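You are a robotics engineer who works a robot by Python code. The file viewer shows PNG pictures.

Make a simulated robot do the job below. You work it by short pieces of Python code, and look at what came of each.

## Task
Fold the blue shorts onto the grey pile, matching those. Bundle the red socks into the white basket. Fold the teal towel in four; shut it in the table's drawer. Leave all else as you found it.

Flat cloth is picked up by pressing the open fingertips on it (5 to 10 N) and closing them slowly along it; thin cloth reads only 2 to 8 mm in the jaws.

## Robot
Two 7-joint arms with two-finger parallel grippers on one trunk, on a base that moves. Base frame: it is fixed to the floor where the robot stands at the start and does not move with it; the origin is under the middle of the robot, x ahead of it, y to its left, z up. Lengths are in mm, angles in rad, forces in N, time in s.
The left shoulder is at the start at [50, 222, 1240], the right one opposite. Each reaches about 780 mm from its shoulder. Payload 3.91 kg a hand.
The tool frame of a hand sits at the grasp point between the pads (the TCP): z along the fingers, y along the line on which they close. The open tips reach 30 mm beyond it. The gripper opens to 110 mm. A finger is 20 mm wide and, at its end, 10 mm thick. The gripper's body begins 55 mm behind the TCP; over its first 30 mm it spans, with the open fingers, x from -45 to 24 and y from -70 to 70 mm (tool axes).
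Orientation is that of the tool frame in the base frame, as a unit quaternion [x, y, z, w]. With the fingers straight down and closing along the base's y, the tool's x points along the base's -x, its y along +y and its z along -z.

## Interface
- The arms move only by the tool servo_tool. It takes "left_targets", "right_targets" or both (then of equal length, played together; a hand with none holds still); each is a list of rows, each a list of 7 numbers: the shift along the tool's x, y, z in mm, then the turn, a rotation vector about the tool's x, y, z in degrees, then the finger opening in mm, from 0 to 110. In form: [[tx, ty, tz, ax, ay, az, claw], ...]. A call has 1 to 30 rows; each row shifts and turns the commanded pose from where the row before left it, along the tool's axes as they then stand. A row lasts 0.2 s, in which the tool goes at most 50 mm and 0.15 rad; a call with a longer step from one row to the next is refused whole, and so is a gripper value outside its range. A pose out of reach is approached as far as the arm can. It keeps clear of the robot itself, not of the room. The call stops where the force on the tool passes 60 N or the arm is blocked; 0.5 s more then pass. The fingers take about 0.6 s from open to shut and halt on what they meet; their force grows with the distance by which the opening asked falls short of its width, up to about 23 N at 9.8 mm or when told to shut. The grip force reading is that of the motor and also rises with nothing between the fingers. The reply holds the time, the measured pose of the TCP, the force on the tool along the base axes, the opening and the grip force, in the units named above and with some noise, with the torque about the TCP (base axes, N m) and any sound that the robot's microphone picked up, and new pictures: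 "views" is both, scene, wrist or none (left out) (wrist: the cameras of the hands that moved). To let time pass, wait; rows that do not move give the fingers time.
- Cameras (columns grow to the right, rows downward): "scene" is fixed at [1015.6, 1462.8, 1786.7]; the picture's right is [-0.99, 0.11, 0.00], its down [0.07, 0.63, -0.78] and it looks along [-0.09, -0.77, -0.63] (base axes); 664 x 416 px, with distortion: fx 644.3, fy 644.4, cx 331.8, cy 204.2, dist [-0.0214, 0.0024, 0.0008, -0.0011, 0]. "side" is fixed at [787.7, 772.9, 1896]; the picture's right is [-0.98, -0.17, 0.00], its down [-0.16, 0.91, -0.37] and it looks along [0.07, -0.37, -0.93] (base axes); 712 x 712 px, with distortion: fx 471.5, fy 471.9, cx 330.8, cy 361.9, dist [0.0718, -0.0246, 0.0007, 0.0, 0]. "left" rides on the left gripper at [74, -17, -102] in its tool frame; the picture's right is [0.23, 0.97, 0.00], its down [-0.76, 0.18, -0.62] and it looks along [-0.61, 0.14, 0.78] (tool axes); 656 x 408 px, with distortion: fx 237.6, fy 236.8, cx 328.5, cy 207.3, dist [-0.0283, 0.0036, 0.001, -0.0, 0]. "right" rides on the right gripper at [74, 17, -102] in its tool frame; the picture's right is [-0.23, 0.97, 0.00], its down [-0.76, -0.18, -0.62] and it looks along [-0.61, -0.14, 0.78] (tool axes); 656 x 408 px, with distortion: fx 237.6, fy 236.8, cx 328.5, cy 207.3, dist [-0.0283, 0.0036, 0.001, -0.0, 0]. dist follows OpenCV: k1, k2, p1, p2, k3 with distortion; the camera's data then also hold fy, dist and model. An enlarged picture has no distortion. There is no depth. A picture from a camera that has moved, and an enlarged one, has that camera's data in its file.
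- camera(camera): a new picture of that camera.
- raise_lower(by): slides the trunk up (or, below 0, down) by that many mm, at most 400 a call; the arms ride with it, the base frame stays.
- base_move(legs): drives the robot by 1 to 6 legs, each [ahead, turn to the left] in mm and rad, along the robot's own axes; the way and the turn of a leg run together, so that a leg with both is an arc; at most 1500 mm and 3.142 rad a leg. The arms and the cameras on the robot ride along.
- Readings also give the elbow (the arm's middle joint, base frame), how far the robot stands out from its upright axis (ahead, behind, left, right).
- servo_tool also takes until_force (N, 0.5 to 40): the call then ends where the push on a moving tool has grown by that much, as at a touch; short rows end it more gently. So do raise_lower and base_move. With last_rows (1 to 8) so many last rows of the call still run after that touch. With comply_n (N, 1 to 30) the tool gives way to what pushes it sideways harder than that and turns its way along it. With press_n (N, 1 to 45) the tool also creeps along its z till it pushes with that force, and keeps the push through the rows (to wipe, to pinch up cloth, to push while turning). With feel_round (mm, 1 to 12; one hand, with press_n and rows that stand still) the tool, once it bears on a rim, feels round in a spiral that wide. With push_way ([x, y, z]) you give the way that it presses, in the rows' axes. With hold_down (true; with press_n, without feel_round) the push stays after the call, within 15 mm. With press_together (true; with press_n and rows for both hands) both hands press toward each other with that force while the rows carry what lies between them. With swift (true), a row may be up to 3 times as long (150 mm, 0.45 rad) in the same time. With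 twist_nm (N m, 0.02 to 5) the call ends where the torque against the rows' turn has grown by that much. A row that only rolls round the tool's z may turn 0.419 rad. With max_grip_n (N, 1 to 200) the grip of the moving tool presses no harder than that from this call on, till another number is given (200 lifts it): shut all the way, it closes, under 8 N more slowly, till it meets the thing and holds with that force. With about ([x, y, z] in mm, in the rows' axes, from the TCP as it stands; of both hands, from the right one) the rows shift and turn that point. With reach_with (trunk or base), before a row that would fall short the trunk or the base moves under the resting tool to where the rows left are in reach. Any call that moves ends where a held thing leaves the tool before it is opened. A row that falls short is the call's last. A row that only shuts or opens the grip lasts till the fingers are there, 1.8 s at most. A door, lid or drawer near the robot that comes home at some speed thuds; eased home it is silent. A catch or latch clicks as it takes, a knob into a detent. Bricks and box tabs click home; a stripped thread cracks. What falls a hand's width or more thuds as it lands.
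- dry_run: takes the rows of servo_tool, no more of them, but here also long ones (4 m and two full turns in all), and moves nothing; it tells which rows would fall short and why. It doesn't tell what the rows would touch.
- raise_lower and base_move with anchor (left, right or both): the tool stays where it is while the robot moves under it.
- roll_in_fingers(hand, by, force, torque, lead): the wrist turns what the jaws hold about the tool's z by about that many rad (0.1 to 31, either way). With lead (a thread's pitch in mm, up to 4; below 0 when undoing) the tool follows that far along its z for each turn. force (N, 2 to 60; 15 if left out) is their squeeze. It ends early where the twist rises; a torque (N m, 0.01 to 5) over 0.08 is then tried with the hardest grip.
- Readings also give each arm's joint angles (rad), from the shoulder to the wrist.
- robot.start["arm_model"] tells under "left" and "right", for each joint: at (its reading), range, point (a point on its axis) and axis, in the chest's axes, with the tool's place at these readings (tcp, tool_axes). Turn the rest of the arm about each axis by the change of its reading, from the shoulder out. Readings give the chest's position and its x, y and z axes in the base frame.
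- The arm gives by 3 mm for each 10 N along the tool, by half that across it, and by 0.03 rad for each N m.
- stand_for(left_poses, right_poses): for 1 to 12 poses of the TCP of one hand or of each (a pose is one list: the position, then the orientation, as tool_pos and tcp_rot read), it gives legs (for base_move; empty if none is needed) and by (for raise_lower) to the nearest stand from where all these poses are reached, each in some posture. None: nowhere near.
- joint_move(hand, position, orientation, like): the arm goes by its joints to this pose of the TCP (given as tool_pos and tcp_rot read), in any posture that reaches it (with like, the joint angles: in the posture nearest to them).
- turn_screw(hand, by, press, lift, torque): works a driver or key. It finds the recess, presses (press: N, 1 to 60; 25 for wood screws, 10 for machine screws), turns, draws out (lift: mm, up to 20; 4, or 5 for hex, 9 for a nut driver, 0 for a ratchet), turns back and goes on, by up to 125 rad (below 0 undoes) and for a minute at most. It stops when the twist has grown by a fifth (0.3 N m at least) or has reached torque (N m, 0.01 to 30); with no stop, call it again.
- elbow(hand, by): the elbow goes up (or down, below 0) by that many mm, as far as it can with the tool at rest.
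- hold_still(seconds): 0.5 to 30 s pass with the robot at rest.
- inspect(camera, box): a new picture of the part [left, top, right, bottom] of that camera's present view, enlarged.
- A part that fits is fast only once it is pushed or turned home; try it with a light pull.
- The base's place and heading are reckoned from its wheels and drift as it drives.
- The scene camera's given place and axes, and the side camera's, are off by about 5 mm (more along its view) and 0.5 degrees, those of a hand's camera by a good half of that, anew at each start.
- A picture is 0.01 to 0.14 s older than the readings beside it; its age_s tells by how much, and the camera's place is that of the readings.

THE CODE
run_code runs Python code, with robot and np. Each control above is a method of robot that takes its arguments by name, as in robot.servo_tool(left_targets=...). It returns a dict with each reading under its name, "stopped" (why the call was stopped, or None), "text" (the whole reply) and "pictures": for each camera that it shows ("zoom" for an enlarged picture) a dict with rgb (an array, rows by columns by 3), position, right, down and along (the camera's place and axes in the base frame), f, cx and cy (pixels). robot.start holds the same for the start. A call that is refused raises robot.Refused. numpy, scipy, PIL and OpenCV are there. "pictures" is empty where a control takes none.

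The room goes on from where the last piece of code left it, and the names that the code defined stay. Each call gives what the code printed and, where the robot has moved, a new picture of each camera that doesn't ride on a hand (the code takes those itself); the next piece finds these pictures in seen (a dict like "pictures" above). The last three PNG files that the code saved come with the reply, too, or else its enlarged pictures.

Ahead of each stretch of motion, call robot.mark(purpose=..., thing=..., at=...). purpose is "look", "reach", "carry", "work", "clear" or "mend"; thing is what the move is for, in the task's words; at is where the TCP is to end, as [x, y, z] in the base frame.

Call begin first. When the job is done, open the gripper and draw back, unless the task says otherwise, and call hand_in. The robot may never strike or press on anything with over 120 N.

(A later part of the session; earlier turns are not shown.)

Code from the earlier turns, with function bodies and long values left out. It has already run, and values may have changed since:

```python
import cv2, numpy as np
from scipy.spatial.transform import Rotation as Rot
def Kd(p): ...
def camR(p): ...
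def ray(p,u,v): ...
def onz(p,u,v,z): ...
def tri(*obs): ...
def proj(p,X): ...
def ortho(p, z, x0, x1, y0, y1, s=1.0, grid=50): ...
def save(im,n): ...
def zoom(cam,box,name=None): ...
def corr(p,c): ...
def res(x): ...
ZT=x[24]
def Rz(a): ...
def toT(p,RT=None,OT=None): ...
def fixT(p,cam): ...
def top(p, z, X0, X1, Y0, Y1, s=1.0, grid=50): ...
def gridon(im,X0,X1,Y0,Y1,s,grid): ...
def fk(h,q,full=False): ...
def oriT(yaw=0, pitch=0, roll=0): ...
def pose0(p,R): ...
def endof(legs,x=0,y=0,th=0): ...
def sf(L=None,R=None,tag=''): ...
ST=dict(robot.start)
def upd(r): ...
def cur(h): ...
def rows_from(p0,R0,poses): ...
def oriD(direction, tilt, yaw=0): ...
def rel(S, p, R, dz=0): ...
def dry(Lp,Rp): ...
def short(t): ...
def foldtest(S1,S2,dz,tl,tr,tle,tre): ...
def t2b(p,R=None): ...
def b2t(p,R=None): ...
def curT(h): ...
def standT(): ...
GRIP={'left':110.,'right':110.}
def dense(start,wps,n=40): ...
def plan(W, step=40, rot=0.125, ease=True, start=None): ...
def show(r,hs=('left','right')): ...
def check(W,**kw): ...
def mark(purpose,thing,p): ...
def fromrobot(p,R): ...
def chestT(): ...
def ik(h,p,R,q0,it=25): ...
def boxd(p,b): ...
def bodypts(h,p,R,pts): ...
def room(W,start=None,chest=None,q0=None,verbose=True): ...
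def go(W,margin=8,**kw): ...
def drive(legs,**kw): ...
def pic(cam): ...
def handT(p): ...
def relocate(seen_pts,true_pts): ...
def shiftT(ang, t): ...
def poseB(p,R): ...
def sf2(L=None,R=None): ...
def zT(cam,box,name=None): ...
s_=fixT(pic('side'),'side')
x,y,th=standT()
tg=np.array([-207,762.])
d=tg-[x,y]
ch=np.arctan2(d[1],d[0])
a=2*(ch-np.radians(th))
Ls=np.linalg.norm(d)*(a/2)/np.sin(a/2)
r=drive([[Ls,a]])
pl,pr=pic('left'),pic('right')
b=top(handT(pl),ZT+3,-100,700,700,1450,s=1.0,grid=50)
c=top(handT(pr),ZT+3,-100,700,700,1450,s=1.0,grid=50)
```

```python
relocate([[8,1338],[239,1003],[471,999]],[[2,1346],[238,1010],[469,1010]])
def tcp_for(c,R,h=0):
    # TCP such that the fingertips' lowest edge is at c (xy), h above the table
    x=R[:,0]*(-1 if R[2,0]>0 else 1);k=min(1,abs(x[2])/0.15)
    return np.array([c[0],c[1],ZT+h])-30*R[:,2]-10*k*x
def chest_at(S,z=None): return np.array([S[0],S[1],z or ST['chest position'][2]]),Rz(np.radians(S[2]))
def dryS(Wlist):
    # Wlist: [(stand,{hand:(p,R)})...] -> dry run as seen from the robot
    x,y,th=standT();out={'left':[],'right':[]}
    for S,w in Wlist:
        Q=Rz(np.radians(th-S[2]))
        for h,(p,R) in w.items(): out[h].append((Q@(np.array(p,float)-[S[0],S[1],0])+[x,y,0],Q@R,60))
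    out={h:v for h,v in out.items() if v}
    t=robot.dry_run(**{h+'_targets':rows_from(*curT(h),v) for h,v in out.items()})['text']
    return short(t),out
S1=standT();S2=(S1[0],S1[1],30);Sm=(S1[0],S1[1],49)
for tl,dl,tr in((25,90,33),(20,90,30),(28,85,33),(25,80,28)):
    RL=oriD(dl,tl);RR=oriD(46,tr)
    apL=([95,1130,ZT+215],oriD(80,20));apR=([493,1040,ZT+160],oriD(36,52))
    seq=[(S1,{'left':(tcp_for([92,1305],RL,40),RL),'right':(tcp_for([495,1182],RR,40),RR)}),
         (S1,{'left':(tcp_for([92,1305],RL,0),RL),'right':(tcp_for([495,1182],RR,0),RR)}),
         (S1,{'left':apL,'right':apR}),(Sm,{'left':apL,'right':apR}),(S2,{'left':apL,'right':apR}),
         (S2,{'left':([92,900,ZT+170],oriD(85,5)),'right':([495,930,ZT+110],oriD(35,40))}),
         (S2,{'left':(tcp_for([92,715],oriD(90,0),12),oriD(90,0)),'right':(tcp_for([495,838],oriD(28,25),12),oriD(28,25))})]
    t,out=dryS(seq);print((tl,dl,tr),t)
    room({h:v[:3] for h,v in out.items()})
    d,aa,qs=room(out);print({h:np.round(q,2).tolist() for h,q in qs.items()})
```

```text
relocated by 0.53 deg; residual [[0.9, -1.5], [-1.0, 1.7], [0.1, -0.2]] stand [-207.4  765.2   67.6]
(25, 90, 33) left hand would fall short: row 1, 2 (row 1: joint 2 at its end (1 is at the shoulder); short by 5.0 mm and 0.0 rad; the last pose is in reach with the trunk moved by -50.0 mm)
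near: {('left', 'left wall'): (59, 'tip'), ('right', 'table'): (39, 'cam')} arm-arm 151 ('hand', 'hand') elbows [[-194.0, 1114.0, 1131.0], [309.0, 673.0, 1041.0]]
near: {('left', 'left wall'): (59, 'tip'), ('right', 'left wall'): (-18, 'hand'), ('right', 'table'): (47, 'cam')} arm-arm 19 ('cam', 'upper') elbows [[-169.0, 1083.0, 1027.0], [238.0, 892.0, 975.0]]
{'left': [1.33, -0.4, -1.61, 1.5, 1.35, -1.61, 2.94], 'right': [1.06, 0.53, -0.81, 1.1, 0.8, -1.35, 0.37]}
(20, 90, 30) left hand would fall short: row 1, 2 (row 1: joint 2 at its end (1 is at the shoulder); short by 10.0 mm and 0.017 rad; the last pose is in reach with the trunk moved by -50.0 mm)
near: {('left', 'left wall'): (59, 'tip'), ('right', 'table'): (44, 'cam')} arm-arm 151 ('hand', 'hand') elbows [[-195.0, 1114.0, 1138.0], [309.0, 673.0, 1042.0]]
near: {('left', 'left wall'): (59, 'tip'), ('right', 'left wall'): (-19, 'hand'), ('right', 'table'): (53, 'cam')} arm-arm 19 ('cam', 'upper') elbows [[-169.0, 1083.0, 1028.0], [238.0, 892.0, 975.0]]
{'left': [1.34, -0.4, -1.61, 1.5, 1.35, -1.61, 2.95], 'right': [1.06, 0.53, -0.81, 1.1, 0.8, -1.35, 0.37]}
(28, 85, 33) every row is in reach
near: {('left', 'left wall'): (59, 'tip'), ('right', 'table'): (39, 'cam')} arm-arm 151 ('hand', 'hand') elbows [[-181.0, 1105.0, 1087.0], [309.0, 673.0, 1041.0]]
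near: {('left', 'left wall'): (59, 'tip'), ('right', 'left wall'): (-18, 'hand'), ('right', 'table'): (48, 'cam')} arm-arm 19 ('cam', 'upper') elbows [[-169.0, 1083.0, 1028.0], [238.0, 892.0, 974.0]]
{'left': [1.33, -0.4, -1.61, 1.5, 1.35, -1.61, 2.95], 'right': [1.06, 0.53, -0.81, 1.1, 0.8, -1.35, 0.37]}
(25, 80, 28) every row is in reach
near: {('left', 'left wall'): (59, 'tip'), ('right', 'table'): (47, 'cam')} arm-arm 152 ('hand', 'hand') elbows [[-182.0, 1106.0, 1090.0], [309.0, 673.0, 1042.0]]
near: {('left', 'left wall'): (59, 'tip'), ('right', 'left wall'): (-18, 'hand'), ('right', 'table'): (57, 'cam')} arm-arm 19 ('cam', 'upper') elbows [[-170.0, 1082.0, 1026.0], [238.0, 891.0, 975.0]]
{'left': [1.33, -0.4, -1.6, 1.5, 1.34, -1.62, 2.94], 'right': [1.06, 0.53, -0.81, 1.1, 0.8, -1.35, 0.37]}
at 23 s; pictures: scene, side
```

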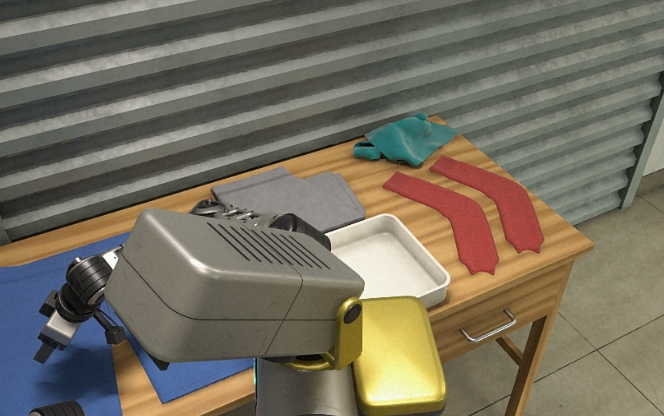

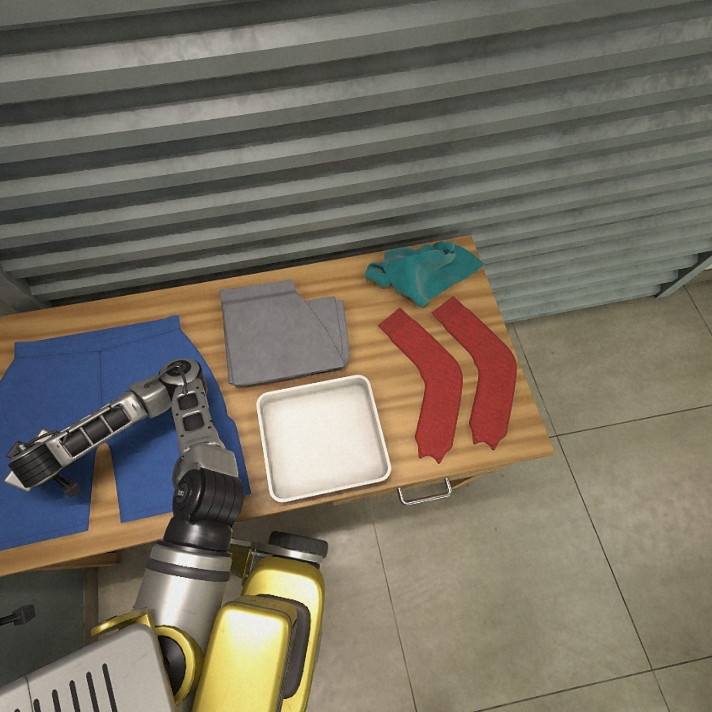

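```python
RL=oriD(78,28);RR=oriD(46,30)
cL=[94,1304];cR=[495,1182]
mark('reach','blue shorts',tcp_for(cL,RL,5))
r=go({'left':[(tcp_for(cL,RL,28),RL,62)],'right':[(tcp_for(cR,RR,28),RR,62)]})
def tips(h,g=None):
    p,R=curT(h);g=ST[h+'_opening'] if g is None else g
    return [p+R@[0,s*(g/2+5),30] for s in(-1,1)]
def marked(im,pts,X1,Y1,s):
    for q in pts: cv2.drawMarker(im,(int((Y1-q[1])*s),int((X1-q[0])*s)),(255,0,255),cv2.MARKER_CROSS,12,1)
    return im
pl,pr=pic('left'),pic('right')
b=marked(top(handT(pl),ZT+5,-20,280,1120,1420,s=2,grid=50),tips('left'),280,1420,2);c=marked(top(handT(pr),ZT+5,330,630,1020,1320,s=2,grid=50),tips('right'),630,1320,2)
save(np.hstack([b,c]),'o2');save(np.vstack([pl['rgb'],pr['rgb']]),'hands');print(tips('left'),tips('right'))
```

```text
near: {} arm-arm 151 ('hand', 'hand') elbows [[-188.0, 1094.0, 1004.0], [269.0, 867.0, 1009.0]]
  > left joints allow a turn about the tool's z of: [4.189, -1.571]
  > right joints allow a turn about the tool's z of: [2.967, -3.316]
  > stops so far: 1
left T [  93.5 1299.7  861. ] z-ax [  9.  46. -88.] y-ax [-98.  20.   0.] open 63.5 grip 0.0 F [ 0.4 -0.1 -0.7] elbow [-185.5 1092.3 1005. ] q [1.21, -0.35, -0.89, 0.64, 0.31, -1.43, 0.98]
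right T [ 491.  1177.7  861.4] z-ax [ 35.  36. -86.] y-ax [-72.  69.  -0.] open 63.9 grip 0.0 F [-2.4  2.5  0.2] elbow [ 268.1  866.8 1006. ] q [1.15, 0.68, -0.71, 0.73, 0.79, -1.17, 0.26]
t 25.8 stand [-203.8  762.5   68. ] chest z 1090.8 out [680.0, 290.0, 290.0, 540.0]
[array([ 132.3, 1305.9,  834.4]), array([  60.4, 1320.9,  834.5])] [array([ 528.2, 1163.1,  835.5]), array([ 474.6, 1214.1,  835.4])]
at 26 s; pictures: scene, side, o2.png, hands.png
```

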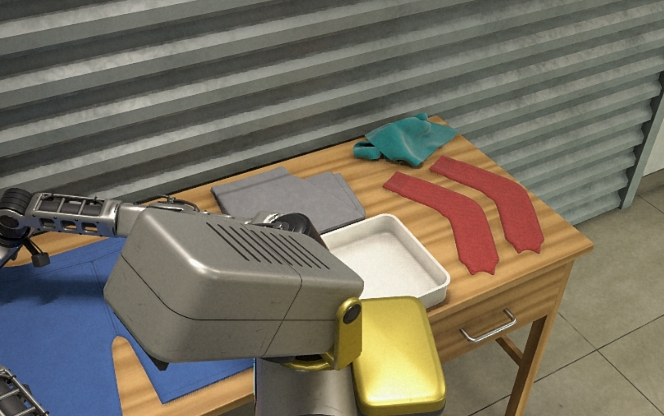

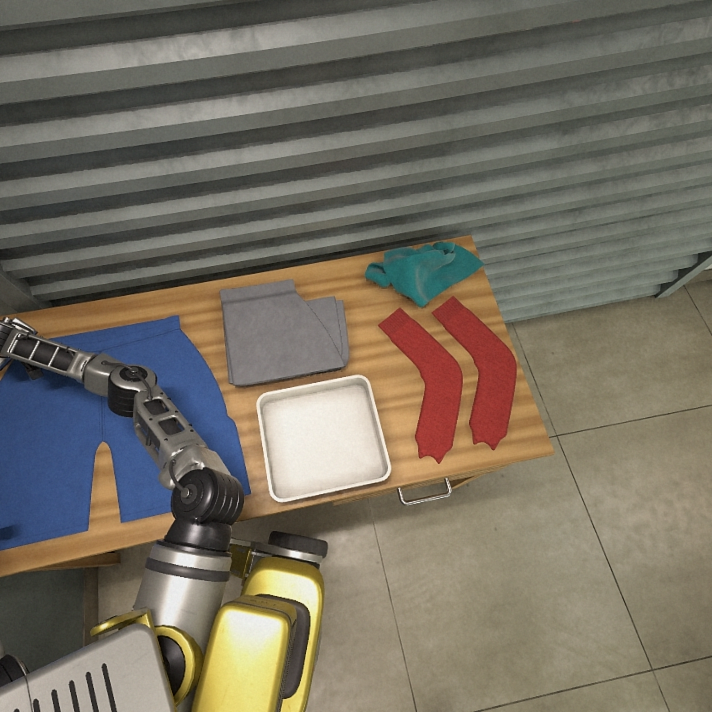

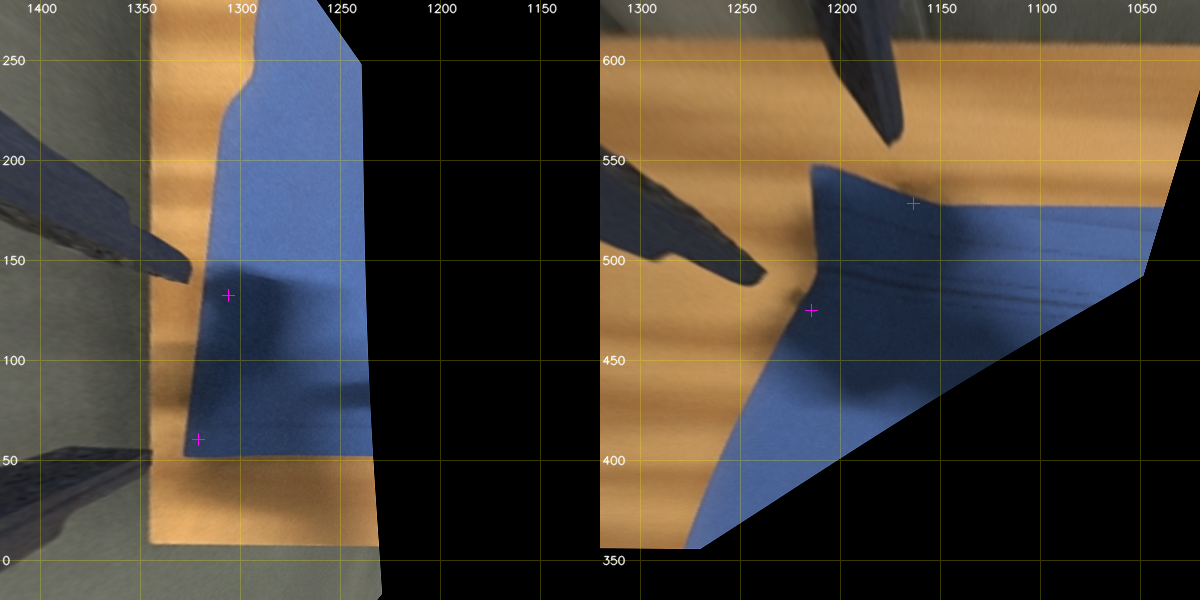

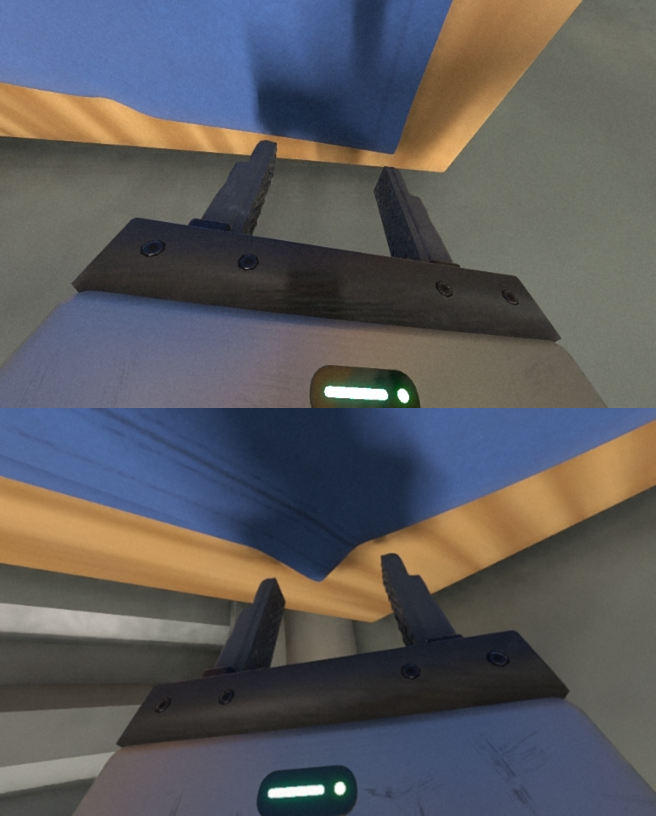

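```python
def standT():
    A=np.array(ST['chest axes'],float);p,R=b2t(ST['chest position'],Rz(np.arctan2(A[0][1],A[0][0])));return p[0],p[1],np.degrees(np.arctan2(R[1,0],R[0,0]))
def chestT():
    x,y,th=standT();return np.array([x,y,ST['chest position'][2]]),Rz(np.radians(th))
def pinch(hands,force=7,shift=None,dg=8,still=3,**kw):
    # press and close slowly; shift: {hand: table-frame vector the TCP travels while closing}
    n=max(int(np.ceil(GRIP[h]/dg)) for h in hands);args={}
    for h in hands:
        p,R=curT(h);s=R.T@np.array((shift or {}).get(h,[0,0,0]),float)/n;g0=GRIP[h]
        gs=[g0*(1-(i+1)/n) for i in range(n)]
        args[h+'_targets']=[[0,0,0,0,0,0,float(g0)]]*still+[[*map(float,s),0,0,0,float(g)] for g in gs]+[[0,0,0,0,0,0,0.]]*2
    r=upd(robot.servo_tool(**args,press_n=force,**kw))
    for h in hands: GRIP[h]=0.
    show(r,hands)
    for h in hands: print(h,'tip low z over table',round(min(t[2] for t in tips(h))-10*abs(curT(h)[1][2,0])-ZT,1))
    return r
mark('reach','blue shorts',tcp_for([98,1302],RL,5))
r=go({'left':[(tcp_for([98,1301],RL,9),RL,62)],'right':[(tcp_for([491,1178],RR,10),RR,62)]},step=20)
mark('work','blue shorts',tcp_for([98,1302],RL,3))
r=pinch(['left'])
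pl=pic('left');z_=zoom('left',[200,60,460,240]);save(pl['rgb'],'o1');save(z_['rgb'],'o2')
```

```text
near: {} arm-arm 236 ('hand', 'hand') elbows [[-183.0, 1086.0, 999.0], [268.0, 860.0, 996.0]]
  > left joints allow a turn about the tool's z of: [4.189, -1.396]
  > right joints allow a turn about the tool's z of: [3.142, -3.316]
  > stops so far: 1
left T [  97.  1295.7  842.2] z-ax [ 10.  46. -88.] y-ax [-98.  21.  -0.] open 63.5 grip 0.1 F [0.6 3.1 0.6] elbow [-183.5 1086.2  999. ] q [1.18, -0.36, -0.9, 0.6, 0.3, -1.38, 0.98]
right T [ 486.3 1173.2  843.4] z-ax [ 35.  36. -86.] y-ax [-72.  70.  -0.] open 63.9 grip 0.1 F [-2.8  2.3 -0.4] elbow [268.5 859.2 995. ] q [1.09, 0.69, -0.71, 0.78, 0.78, -1.15, 0.3]
t 26.5 stand [-205.   763.4   67.7] chest z 1090.8 out [680.0, 290.0, 290.0, 530.0]
  > left_mean force: [-0.15, -0.49, 5.5]
  > right_mean force: [1.75, 2.77, -0.42]
  > left joints allow a turn about the tool's z of: [4.014, -1.92]
  > stops so far: 1
left T [  99.8 1302.2  834.2] z-ax [ 10.  47. -88.] y-ax [-98.  21.  -0.] open 4.0 grip 23.0 F [-0.3 -1.1  7.7] elbow [-175.8 1081.1 1005. ] q [1.2, -0.39, -0.9, 0.5, 0.29, -1.31, 0.97]
t 30.4 stand [-205.4  762.5   67.7] chest z 1090.8 out [680.0, 290.0, 290.0, 530.0]
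left tip low z over table 1.1
at 30 s; pictures: scene, side, o1.png, o2.png
```

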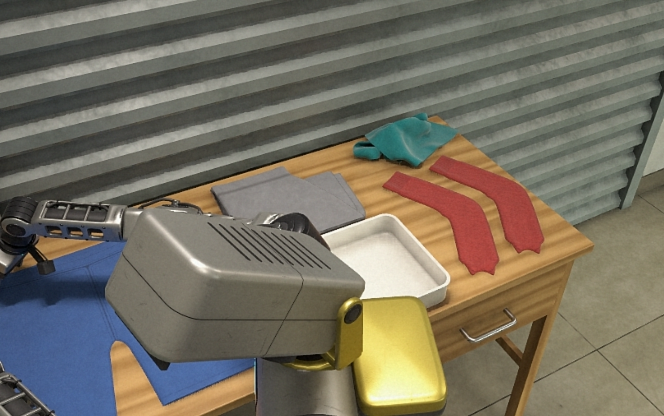

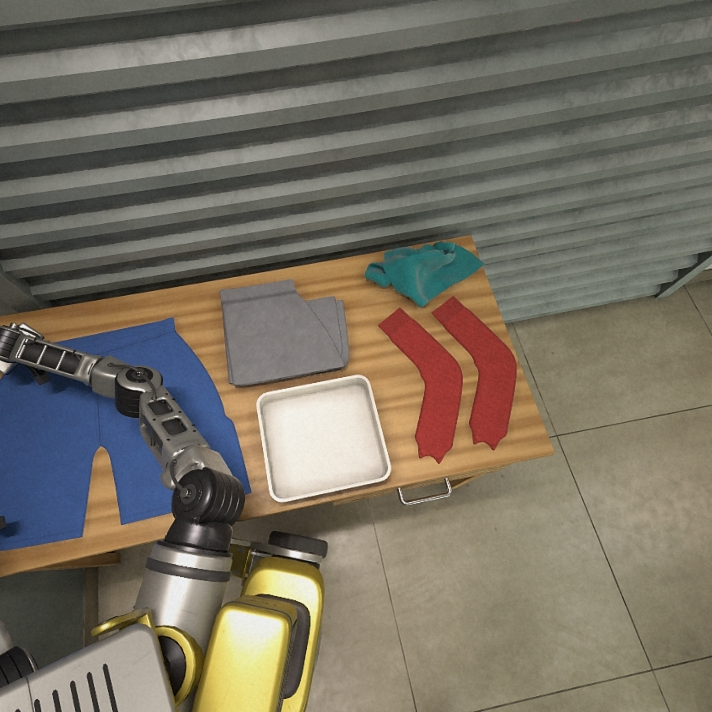

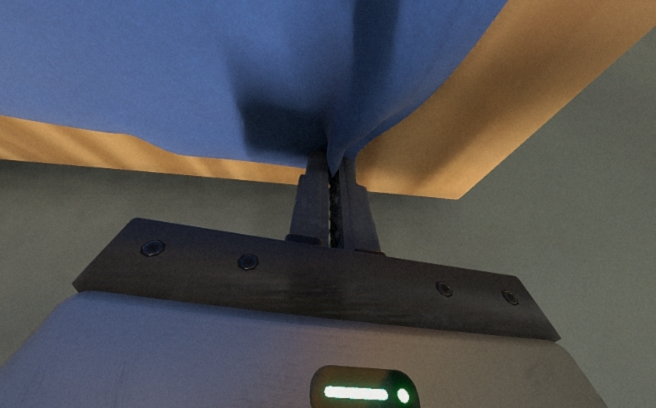

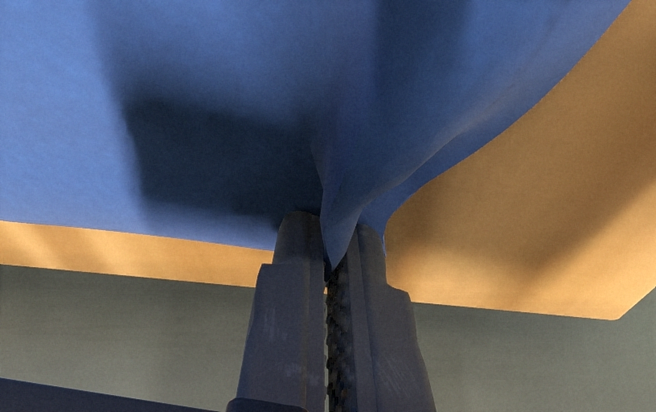

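```python
pr=pic('right');s_=fixT(pic('side'),'side')
c=marked(top(handT(pr),ZT+5,330,630,1020,1320,s=2,grid=50),tips('right'),630,1320,2)
save(c,'o1');save(top(s_,ZT+4,-50,650,600,1300,s=1.2),'o2');save(pr['rgb'],'o3');print(tips('right'))
```

```text
[array([ 523. , 1157.8,  818.4]), array([ 470.1, 1209.3,  818.4])]
at 30 s; pictures: o1.png, o2.png, o3.png
```

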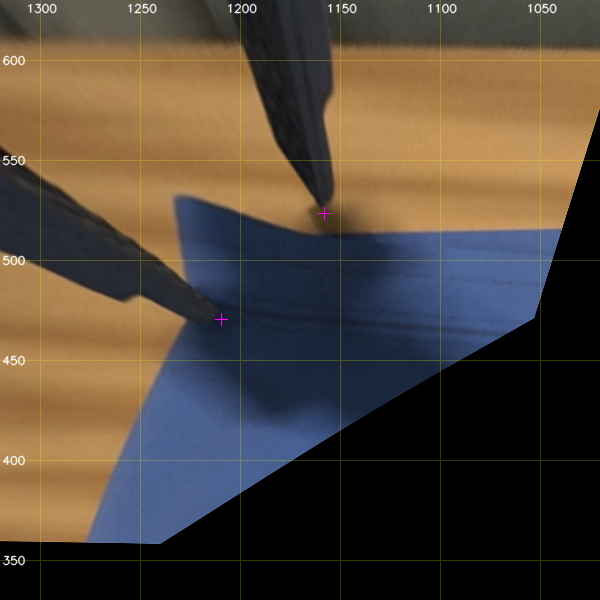

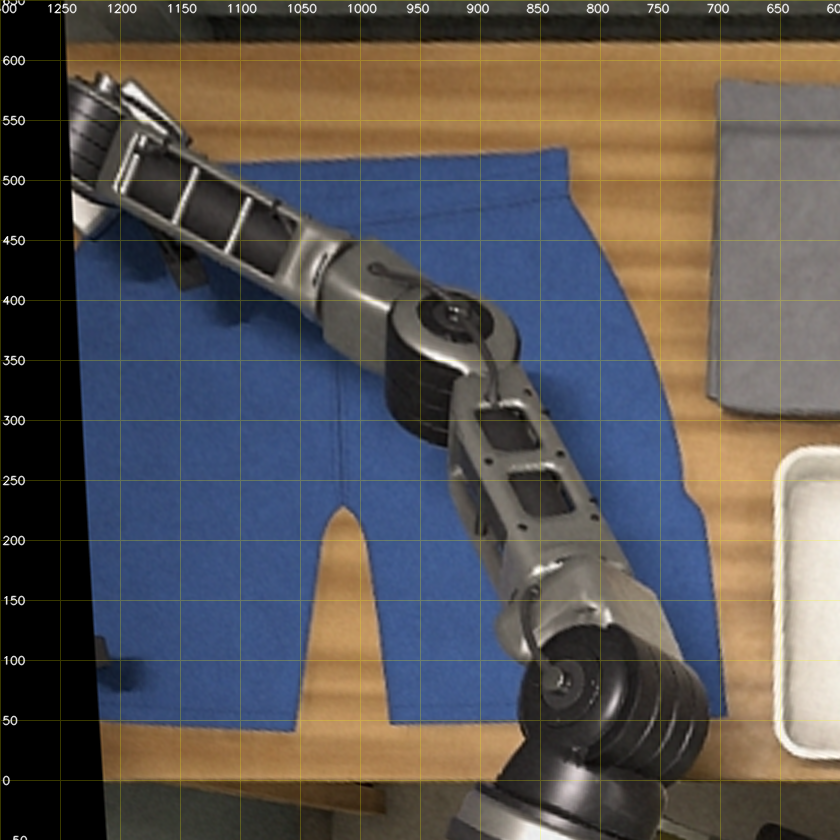

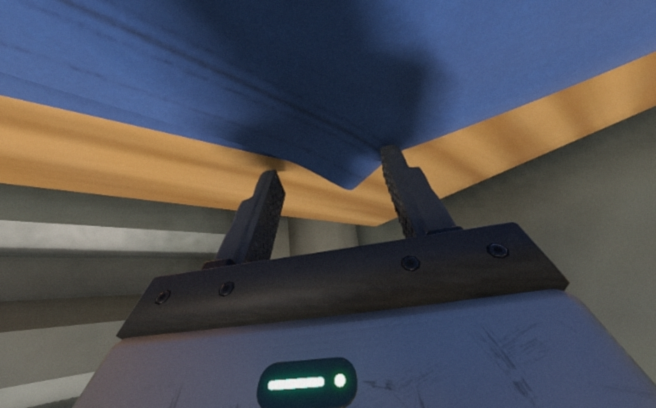

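```python
RR=oriD(74,35);cR=[466,1207]
mark('reach','blue shorts',tcp_for(cR,RR,8))
r=go({'right':[(tcp_for([476,1196],oriD(60,33),20),oriD(60,33),62),(tcp_for(cR,RR,9),RR,62)]},step=20)
print(tips('right'))
pr=pic('right');save(marked(top(handT(pr),ZT+5,330,630,1020,1320,s=2,grid=50),tips('right'),630,1320,2),'o1')
```

```text
near: {('right', 'table'): (52, 'cam')} arm-arm 213 ('hand', 'hand') elbows [[-176.0, 1081.0, 1006.0], [267.0, 858.0, 991.0]]
  > right joints allow a turn about the tool's z of: [3.491, -2.618]
  > stops so far: 1
right T [ 463.8 1199.   839.7] z-ax [ 16.  54. -82.] y-ax [-96.  28.   0.] open 63.9 grip 0.1 F [-1.8 -1.8 -0.1] elbow [265.4 862.5 991. ] q [1.08, 0.67, -0.63, 0.69, 1.05, -1.06, -0.34]
t 32.7 stand [-205.4  762.7   67.7] chest z 1090.8 out [680.0, 290.0, 290.0, 520.0]
[array([ 504. , 1205.1,  815. ]), array([ 433. , 1225.6,  815. ])]
at 33 s; pictures: scene, side, o1.png
```

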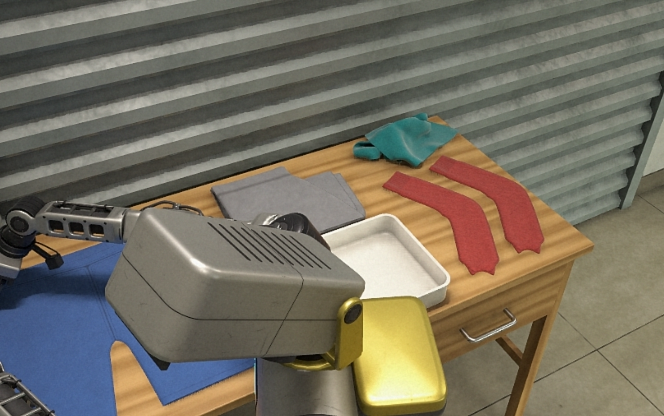

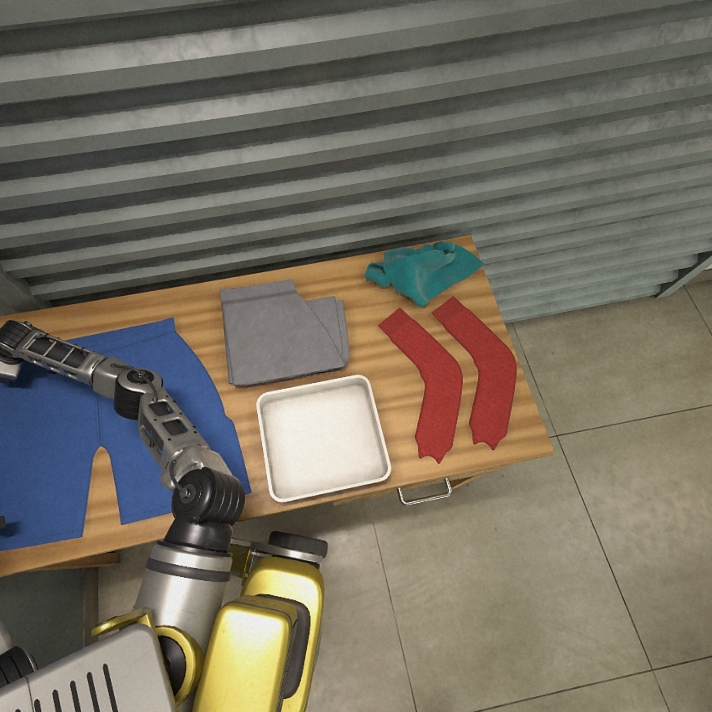

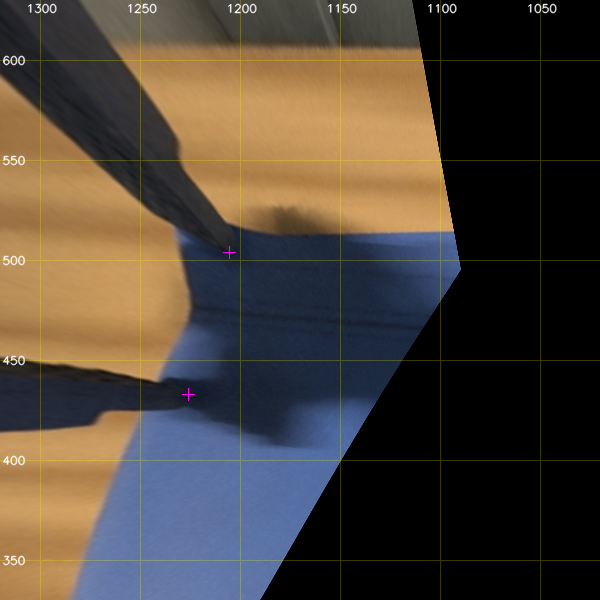

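```python
yv=curT('right')[1][:,1]
mark('work','blue shorts',curT('right')[0]+22*yv)
r=pinch(['right'],shift={'right':22*yv})
pr=pic('right');z_=zoom('right',[200,60,460,240]);s_=fixT(pic('side'),'side')
save(pr['rgb'],'o1');save(z_['rgb'],'o2');save(top(s_,ZT+4,-50,650,600,1300,s=1.2),'o3');print(tips('right'),tips('left'))
```

```text
> left_mean force: [0.28, -0.74, 6.41]
  > right_mean force: [0.99, 0.76, 9.27]
  > right joints allow a turn about the tool's z of: [3.491, -2.793]
  > stops so far: 1
right T [ 445.8 1214.5  833.5] z-ax [ 16.  56. -81.] y-ax [-96.  28.   0.] open 3.1 grip 23.3 F [-1.7  1.1  9.5] elbow [259.6 866.8 984. ] q [1.06, 0.64, -0.63, 0.73, 1.02, -1.03, -0.28]
t 35.5 stand [-206.1  762.1   67.7] chest z 1090.8 out [690.0, 290.0, 290.0, 500.0]
right tip low z over table 1.3
[array([ 456.9, 1229.4,  809.1]), array([ 444.3, 1233.1,  809.1])] [array([ 109.7, 1314.8,  807.9]), array([  96. , 1317.8,  807.9])]
at 36 s; pictures: scene, side, o1.png, o2.png, o3.png
```

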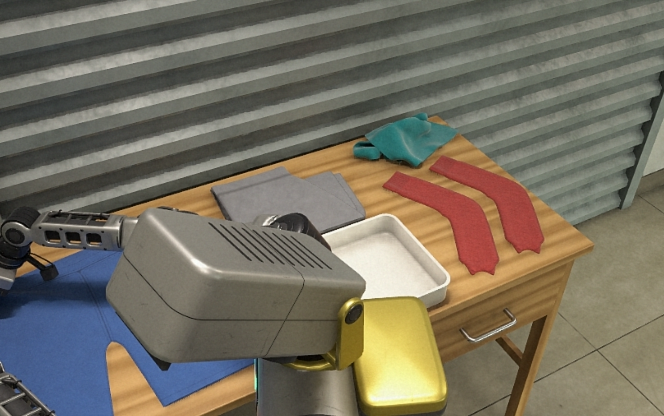

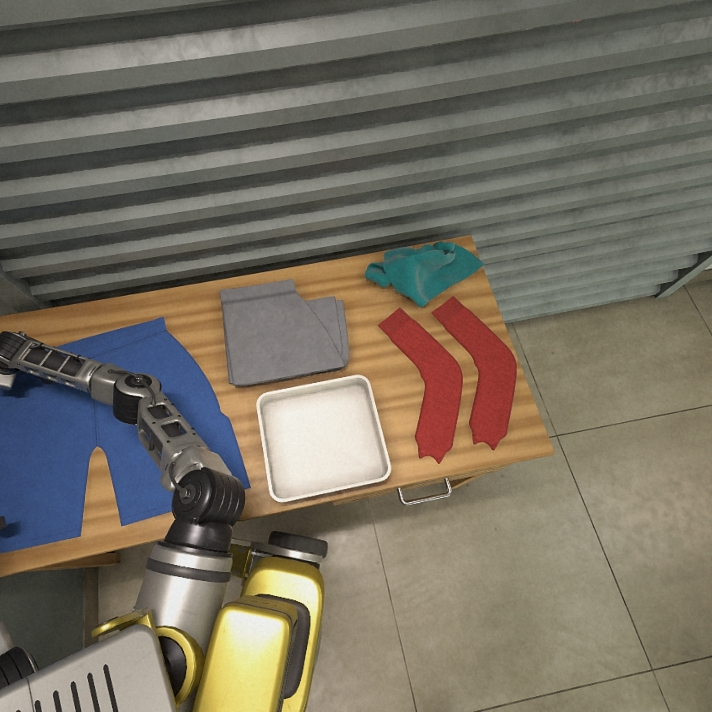

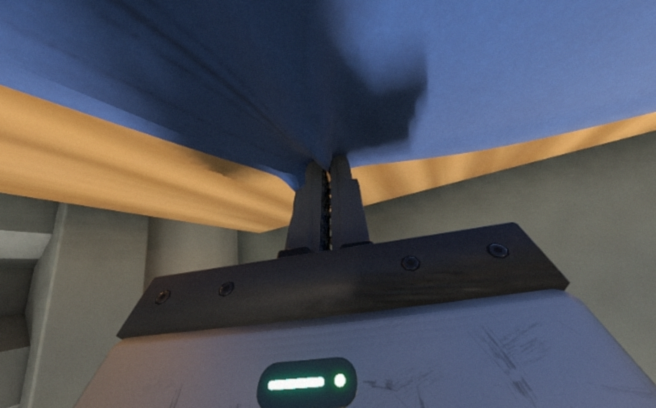

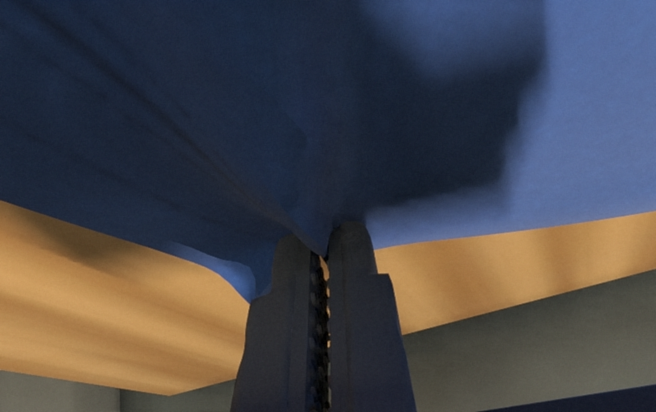

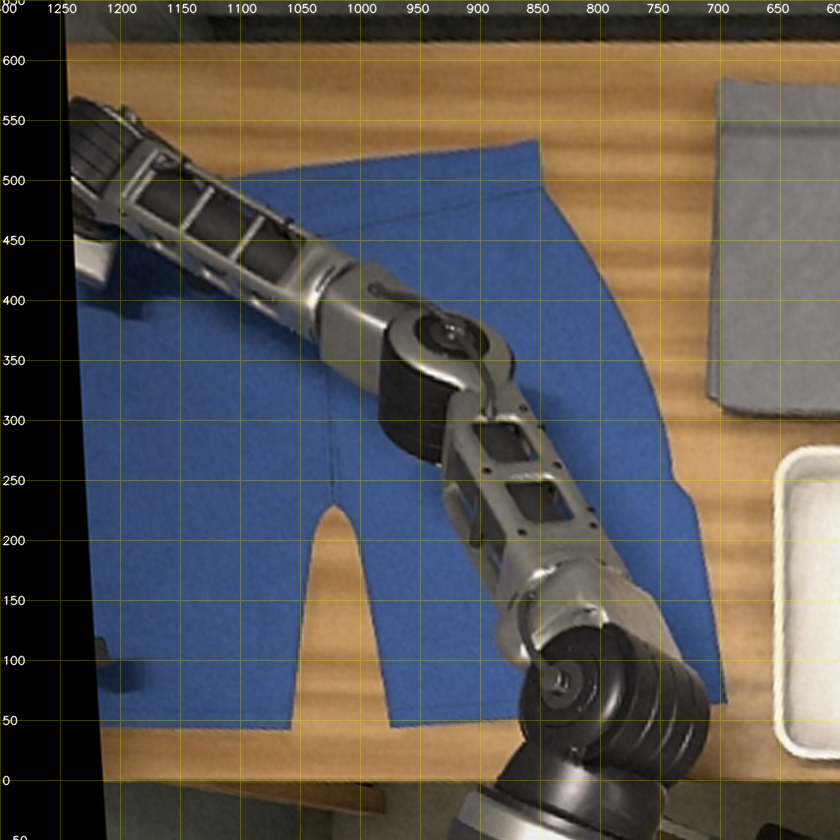

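```python
a_=np.radians(4.7);C0=np.array([229,1022.]);eA=np.array([np.cos(a_),np.sin(a_)]);eN=np.array([-np.sin(a_),np.cos(a_)])
def sp(al,no): return C0+al*eA+no*eN
def tipP(c,h,R): return np.array([c[0],c[1],ZT+h])-30*R[:,2]
def wp(c,h,R,g=0): return (tipP(c,h,R),R,g)
def lean(dx,dy,close):
    # hand leaning by dx deg toward +X and dy deg toward +Y, with the camera side turned as for oriD(close,0)
    t=np.hypot(dx,dy);ax=np.array([dy,-dx,0.])/max(t,1e-9)
    return Rot.from_rotvec(ax*np.radians(t)).as_matrix()@oriD(close,0)
P1={'left':[wp(sp(-108,285),35,oriD(78,28)),wp(sp(-110,220),125,oriD(78,26)),wp(sp(-113,100),228,oriD(76,22))],
    'right':[wp(sp(232,178),30,oriD(72,37)),wp(sp(228,125),100,oriD(66,42)),wp(sp(224,20),165,oriD(58,48))]}
d,aa,q1=room(P1);print(check(P1))
S1=standT();st={h:P1[h][-1][:2] for h in P1}
for hd in (30,26,22):
  for lx,ly,lc in((0,0,80),(10,-10,75),(15,-15,70),(15,0,60)):
    S2=(S1[0],S1[1],hd);RLe=lean(lx,ly,lc);RRe=oriD(75,30)
    P2={'left':[wp(sp(-115,-10),250,lean(8,12,76)),wp(sp(-116,-140),195,lean((8+lx)/2,(12+ly)/2,lc)),wp(sp(-117,-240),95,RLe),wp(sp(-117,-294),16,RLe)],
        'right':[wp(sp(222,-20),165,oriD(58,46)),wp(sp(221,-95),128,oriD(62,40)),wp(sp(220,-160),65,oriD(70,33)),wp(sp(220,-195),16,RRe)]}
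    q=dict(q1)
    for th in np.linspace(S1[2],hd,8):
        c,Rc=chest_at((S1[0],S1[1],th))
        for h in q: q[h],e=ik(h,Rc.T@(st[h][0]-c),Rc.T@st[h][1],q[h])
    d,aa,q2=room(P2,start=st,chest=chest_at(S2),q0=q,verbose=False)
    seq=[(S1,{h:P1[h][i][:2] for h in P1}) for i in range(3)]+[((S1[0],S1[1],(S1[2]+hd)/2),st),(S2,st)]+[(S2,{h:P2[h][i][:2] for h in P2}) for i in range(4)]
    print(hd,(lx,ly,lc),'room',d,'arm-arm',round(aa),np.round(q2['left'],2).tolist(),dryS(seq)[0][:200])
```

```text
near: {} arm-arm 177 ('hand', 'hand') elbows [[-172.0, 1091.0, 1124.0], [305.0, 643.0, 1068.0]]
(9, 'every row is in reach')
30 (0, 0, 80) room 34 arm-arm 31 [1.24, -0.4, -1.49, 1.33, 1.23, -1.7, 2.62] left hand would fall short: row 9 (row 9: joint 2 at its end (1 is at the shoulder); short by 11.0 mm and 0.0 rad; no clear posture reaches the last pose from here; it does with the tool turned by [-0
30 (10, -10, 75) room 34 arm-arm 39 [1.41, -0.27, -1.65, 1.6, 1.28, -1.33, 2.68] every row is in reach
30 (15, -15, 70) room 34 arm-arm 47 [1.37, -0.19, -1.65, 1.71, 1.15, -1.25, 2.65] every row is in reach
30 (15, 0, 60) room 34 arm-arm 27 [1.49, -0.39, -1.72, 1.57, 1.23, -1.42, 2.52] every row is in reach
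26 (0, 0, 80) room 39 arm-arm 20 [1.5, -0.37, -1.69, 1.37, 1.53, -1.46, 2.69] every row is in reach
26 (10, -10, 75) room 39 arm-arm 44 [1.45, -0.2, -1.68, 1.65, 1.3, -1.3, 2.74] every row is in reach
26 (15, -15, 70) room 39 arm-arm 50 [1.41, -0.13, -1.68, 1.76, 1.16, -1.23, 2.72] every row is in reach
26 (15, 0, 60) room 38 arm-arm 30 [1.53, -0.33, -1.74, 1.62, 1.25, -1.41, 2.59] every row is in reach
22 (0, 0, 80) room 47 arm-arm 8 [1.53, -0.29, -1.71, 1.44, 1.55, -1.44, 2.75] every row is in reach
22 (10, -10, 75) room 47 arm-arm 44 [1.49, -0.14, -1.7, 1.7, 1.31, -1.27, 2.81] every row is in reach
22 (15, -15, 70) room 47 arm-arm 54 [1.45, -0.06, -1.7, 1.82, 1.16, -1.21, 2.79] every row is in reach
22 (15, 0, 60) room 38 arm-arm 32 [1.56, -0.27, -1.76, 1.67, 1.27, -1.39, 2.65] every row is in reach
at 36 s; pictures: scene, side
```

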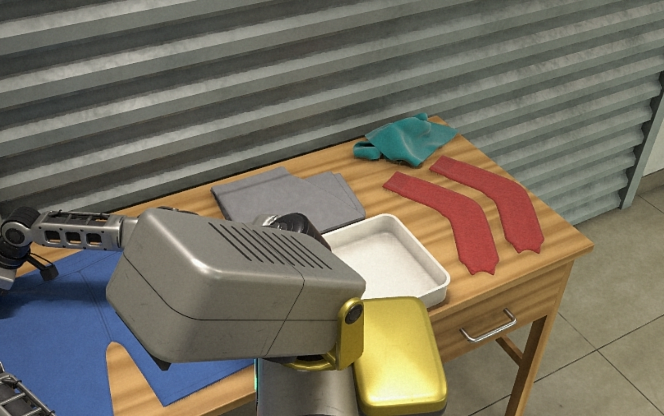

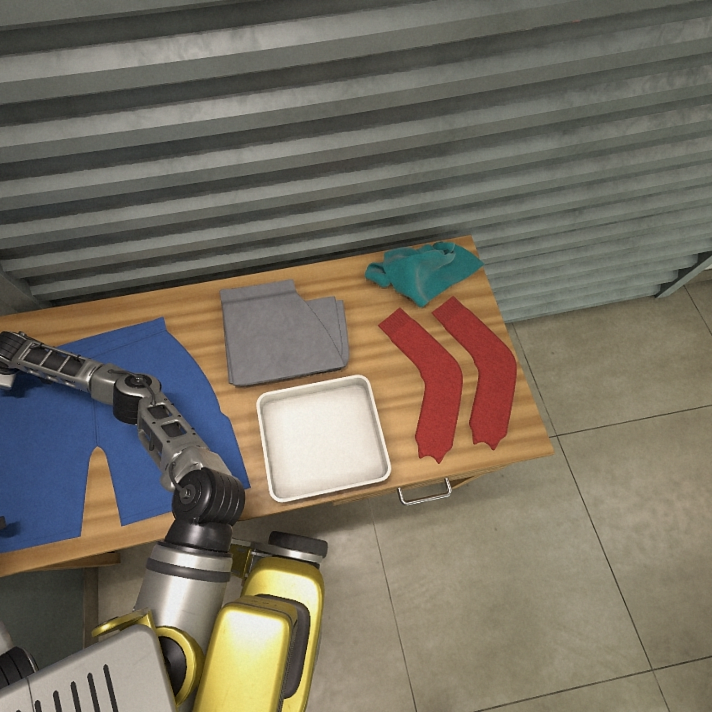

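```python
mark('work','blue shorts',P1['left'][-1][0])
r=go(P1,step=30)
pl,pr=pic('left'),pic('right');save(np.vstack([pl['rgb'],pr['rgb']]),'hands')
```

```text
near: {} arm-arm 177 ('hand', 'hand') elbows [[-172.0, 1091.0, 1124.0], [305.0, 643.0, 1068.0]]
  > left joints allow a turn about the tool's z of: [4.538, -1.571]
  > right joints allow a turn about the tool's z of: [4.189, -3.491]
  > stops so far: 1
left T [ 106.5 1104.8 1053.5] z-ax [  8.  35. -93.] y-ax [-97.  24.   0.] open 4.0 grip 22.5 F [ 1.6  1.6 -0.7] elbow [-182.8 1096.6 1157. ] q [1.8, -0.34, -1.32, 1.09, 1.3, -1.82, 1.52]
right T [ 439.1 1043.2  982.8] z-ax [ 39.  62. -68.] y-ax [-85.  53.  -0.] open 3.1 grip 23.5 F [-3.6  2.2 -0.9] elbow [ 305.8  646.3 1066. ] q [0.49, 1.47, -0.35, 1.78, 1.14, -0.99, 0.5]
t 39.0 stand [-204.9  763.6   67.7] chest z 1090.5 out [530.0, 290.0, 290.0, 580.0]
at 39 s; pictures: scene, side, hands.png
```

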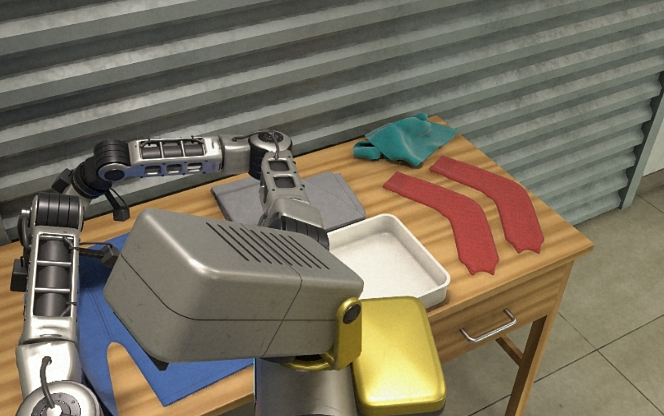

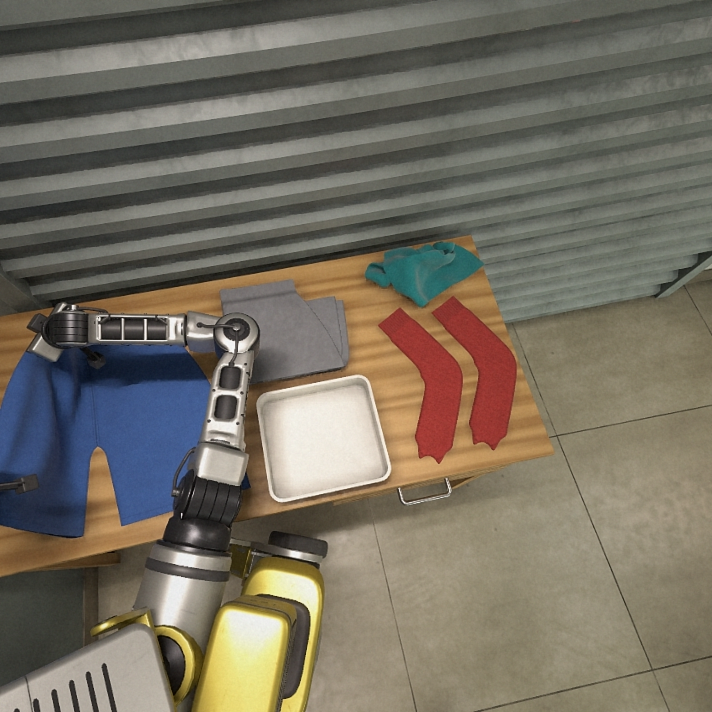

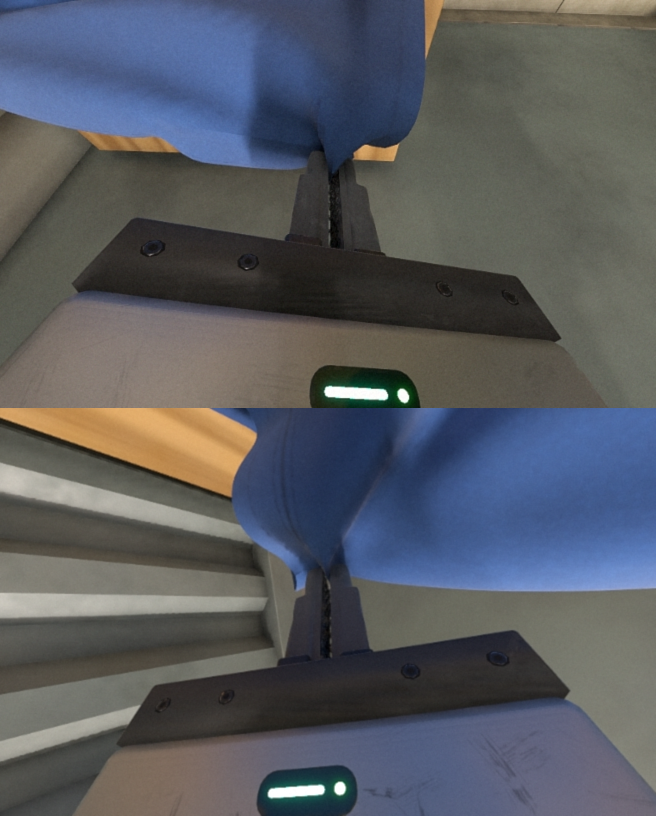

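```python
mark('work','blue shorts',curT('left')[0])
r=drive([[0,np.radians(27-standT()[2])]],anchor='both')
pl,pr=pic('left'),pic('right');s_=fixT(pic('side'),'side');save(np.vstack([pl['rgb'],pr['rgb']]),'hands');save(top(s_,ZT+4,-50,650,600,1300,s=1.2),'o3')
```

```text
> stops so far: 1
left T [ 109.1 1101.9 1053.3] z-ax [  9.  35. -93.] y-ax [-97.  25.  -0.] open 4.0 grip 23.1 F [ 3.5  0.8 -3.1] elbow [-105.4 1231.  1154. ] q [1.81, 0.6, -1.38, 1.86, 1.52, -2.02, 2.06]
right T [ 441.9 1036.6  983.2] z-ax [ 39.  62. -68.] y-ax [-85.  53.  -0.] open 2.8 grip 23.1 F [-1.7  1.4 -1.2] elbow [ 207.7  695.1 1023. ] q [1.3, 0.12, -0.79, 0.92, 0.86, -1.11, -0.0]
t 45.4 stand [-205.2  762.8   26.5] chest z 1090.4 out [730.0, 290.0, 440.0, 320.0]
at 45 s; pictures: scene, side, hands.png, o3.png
```

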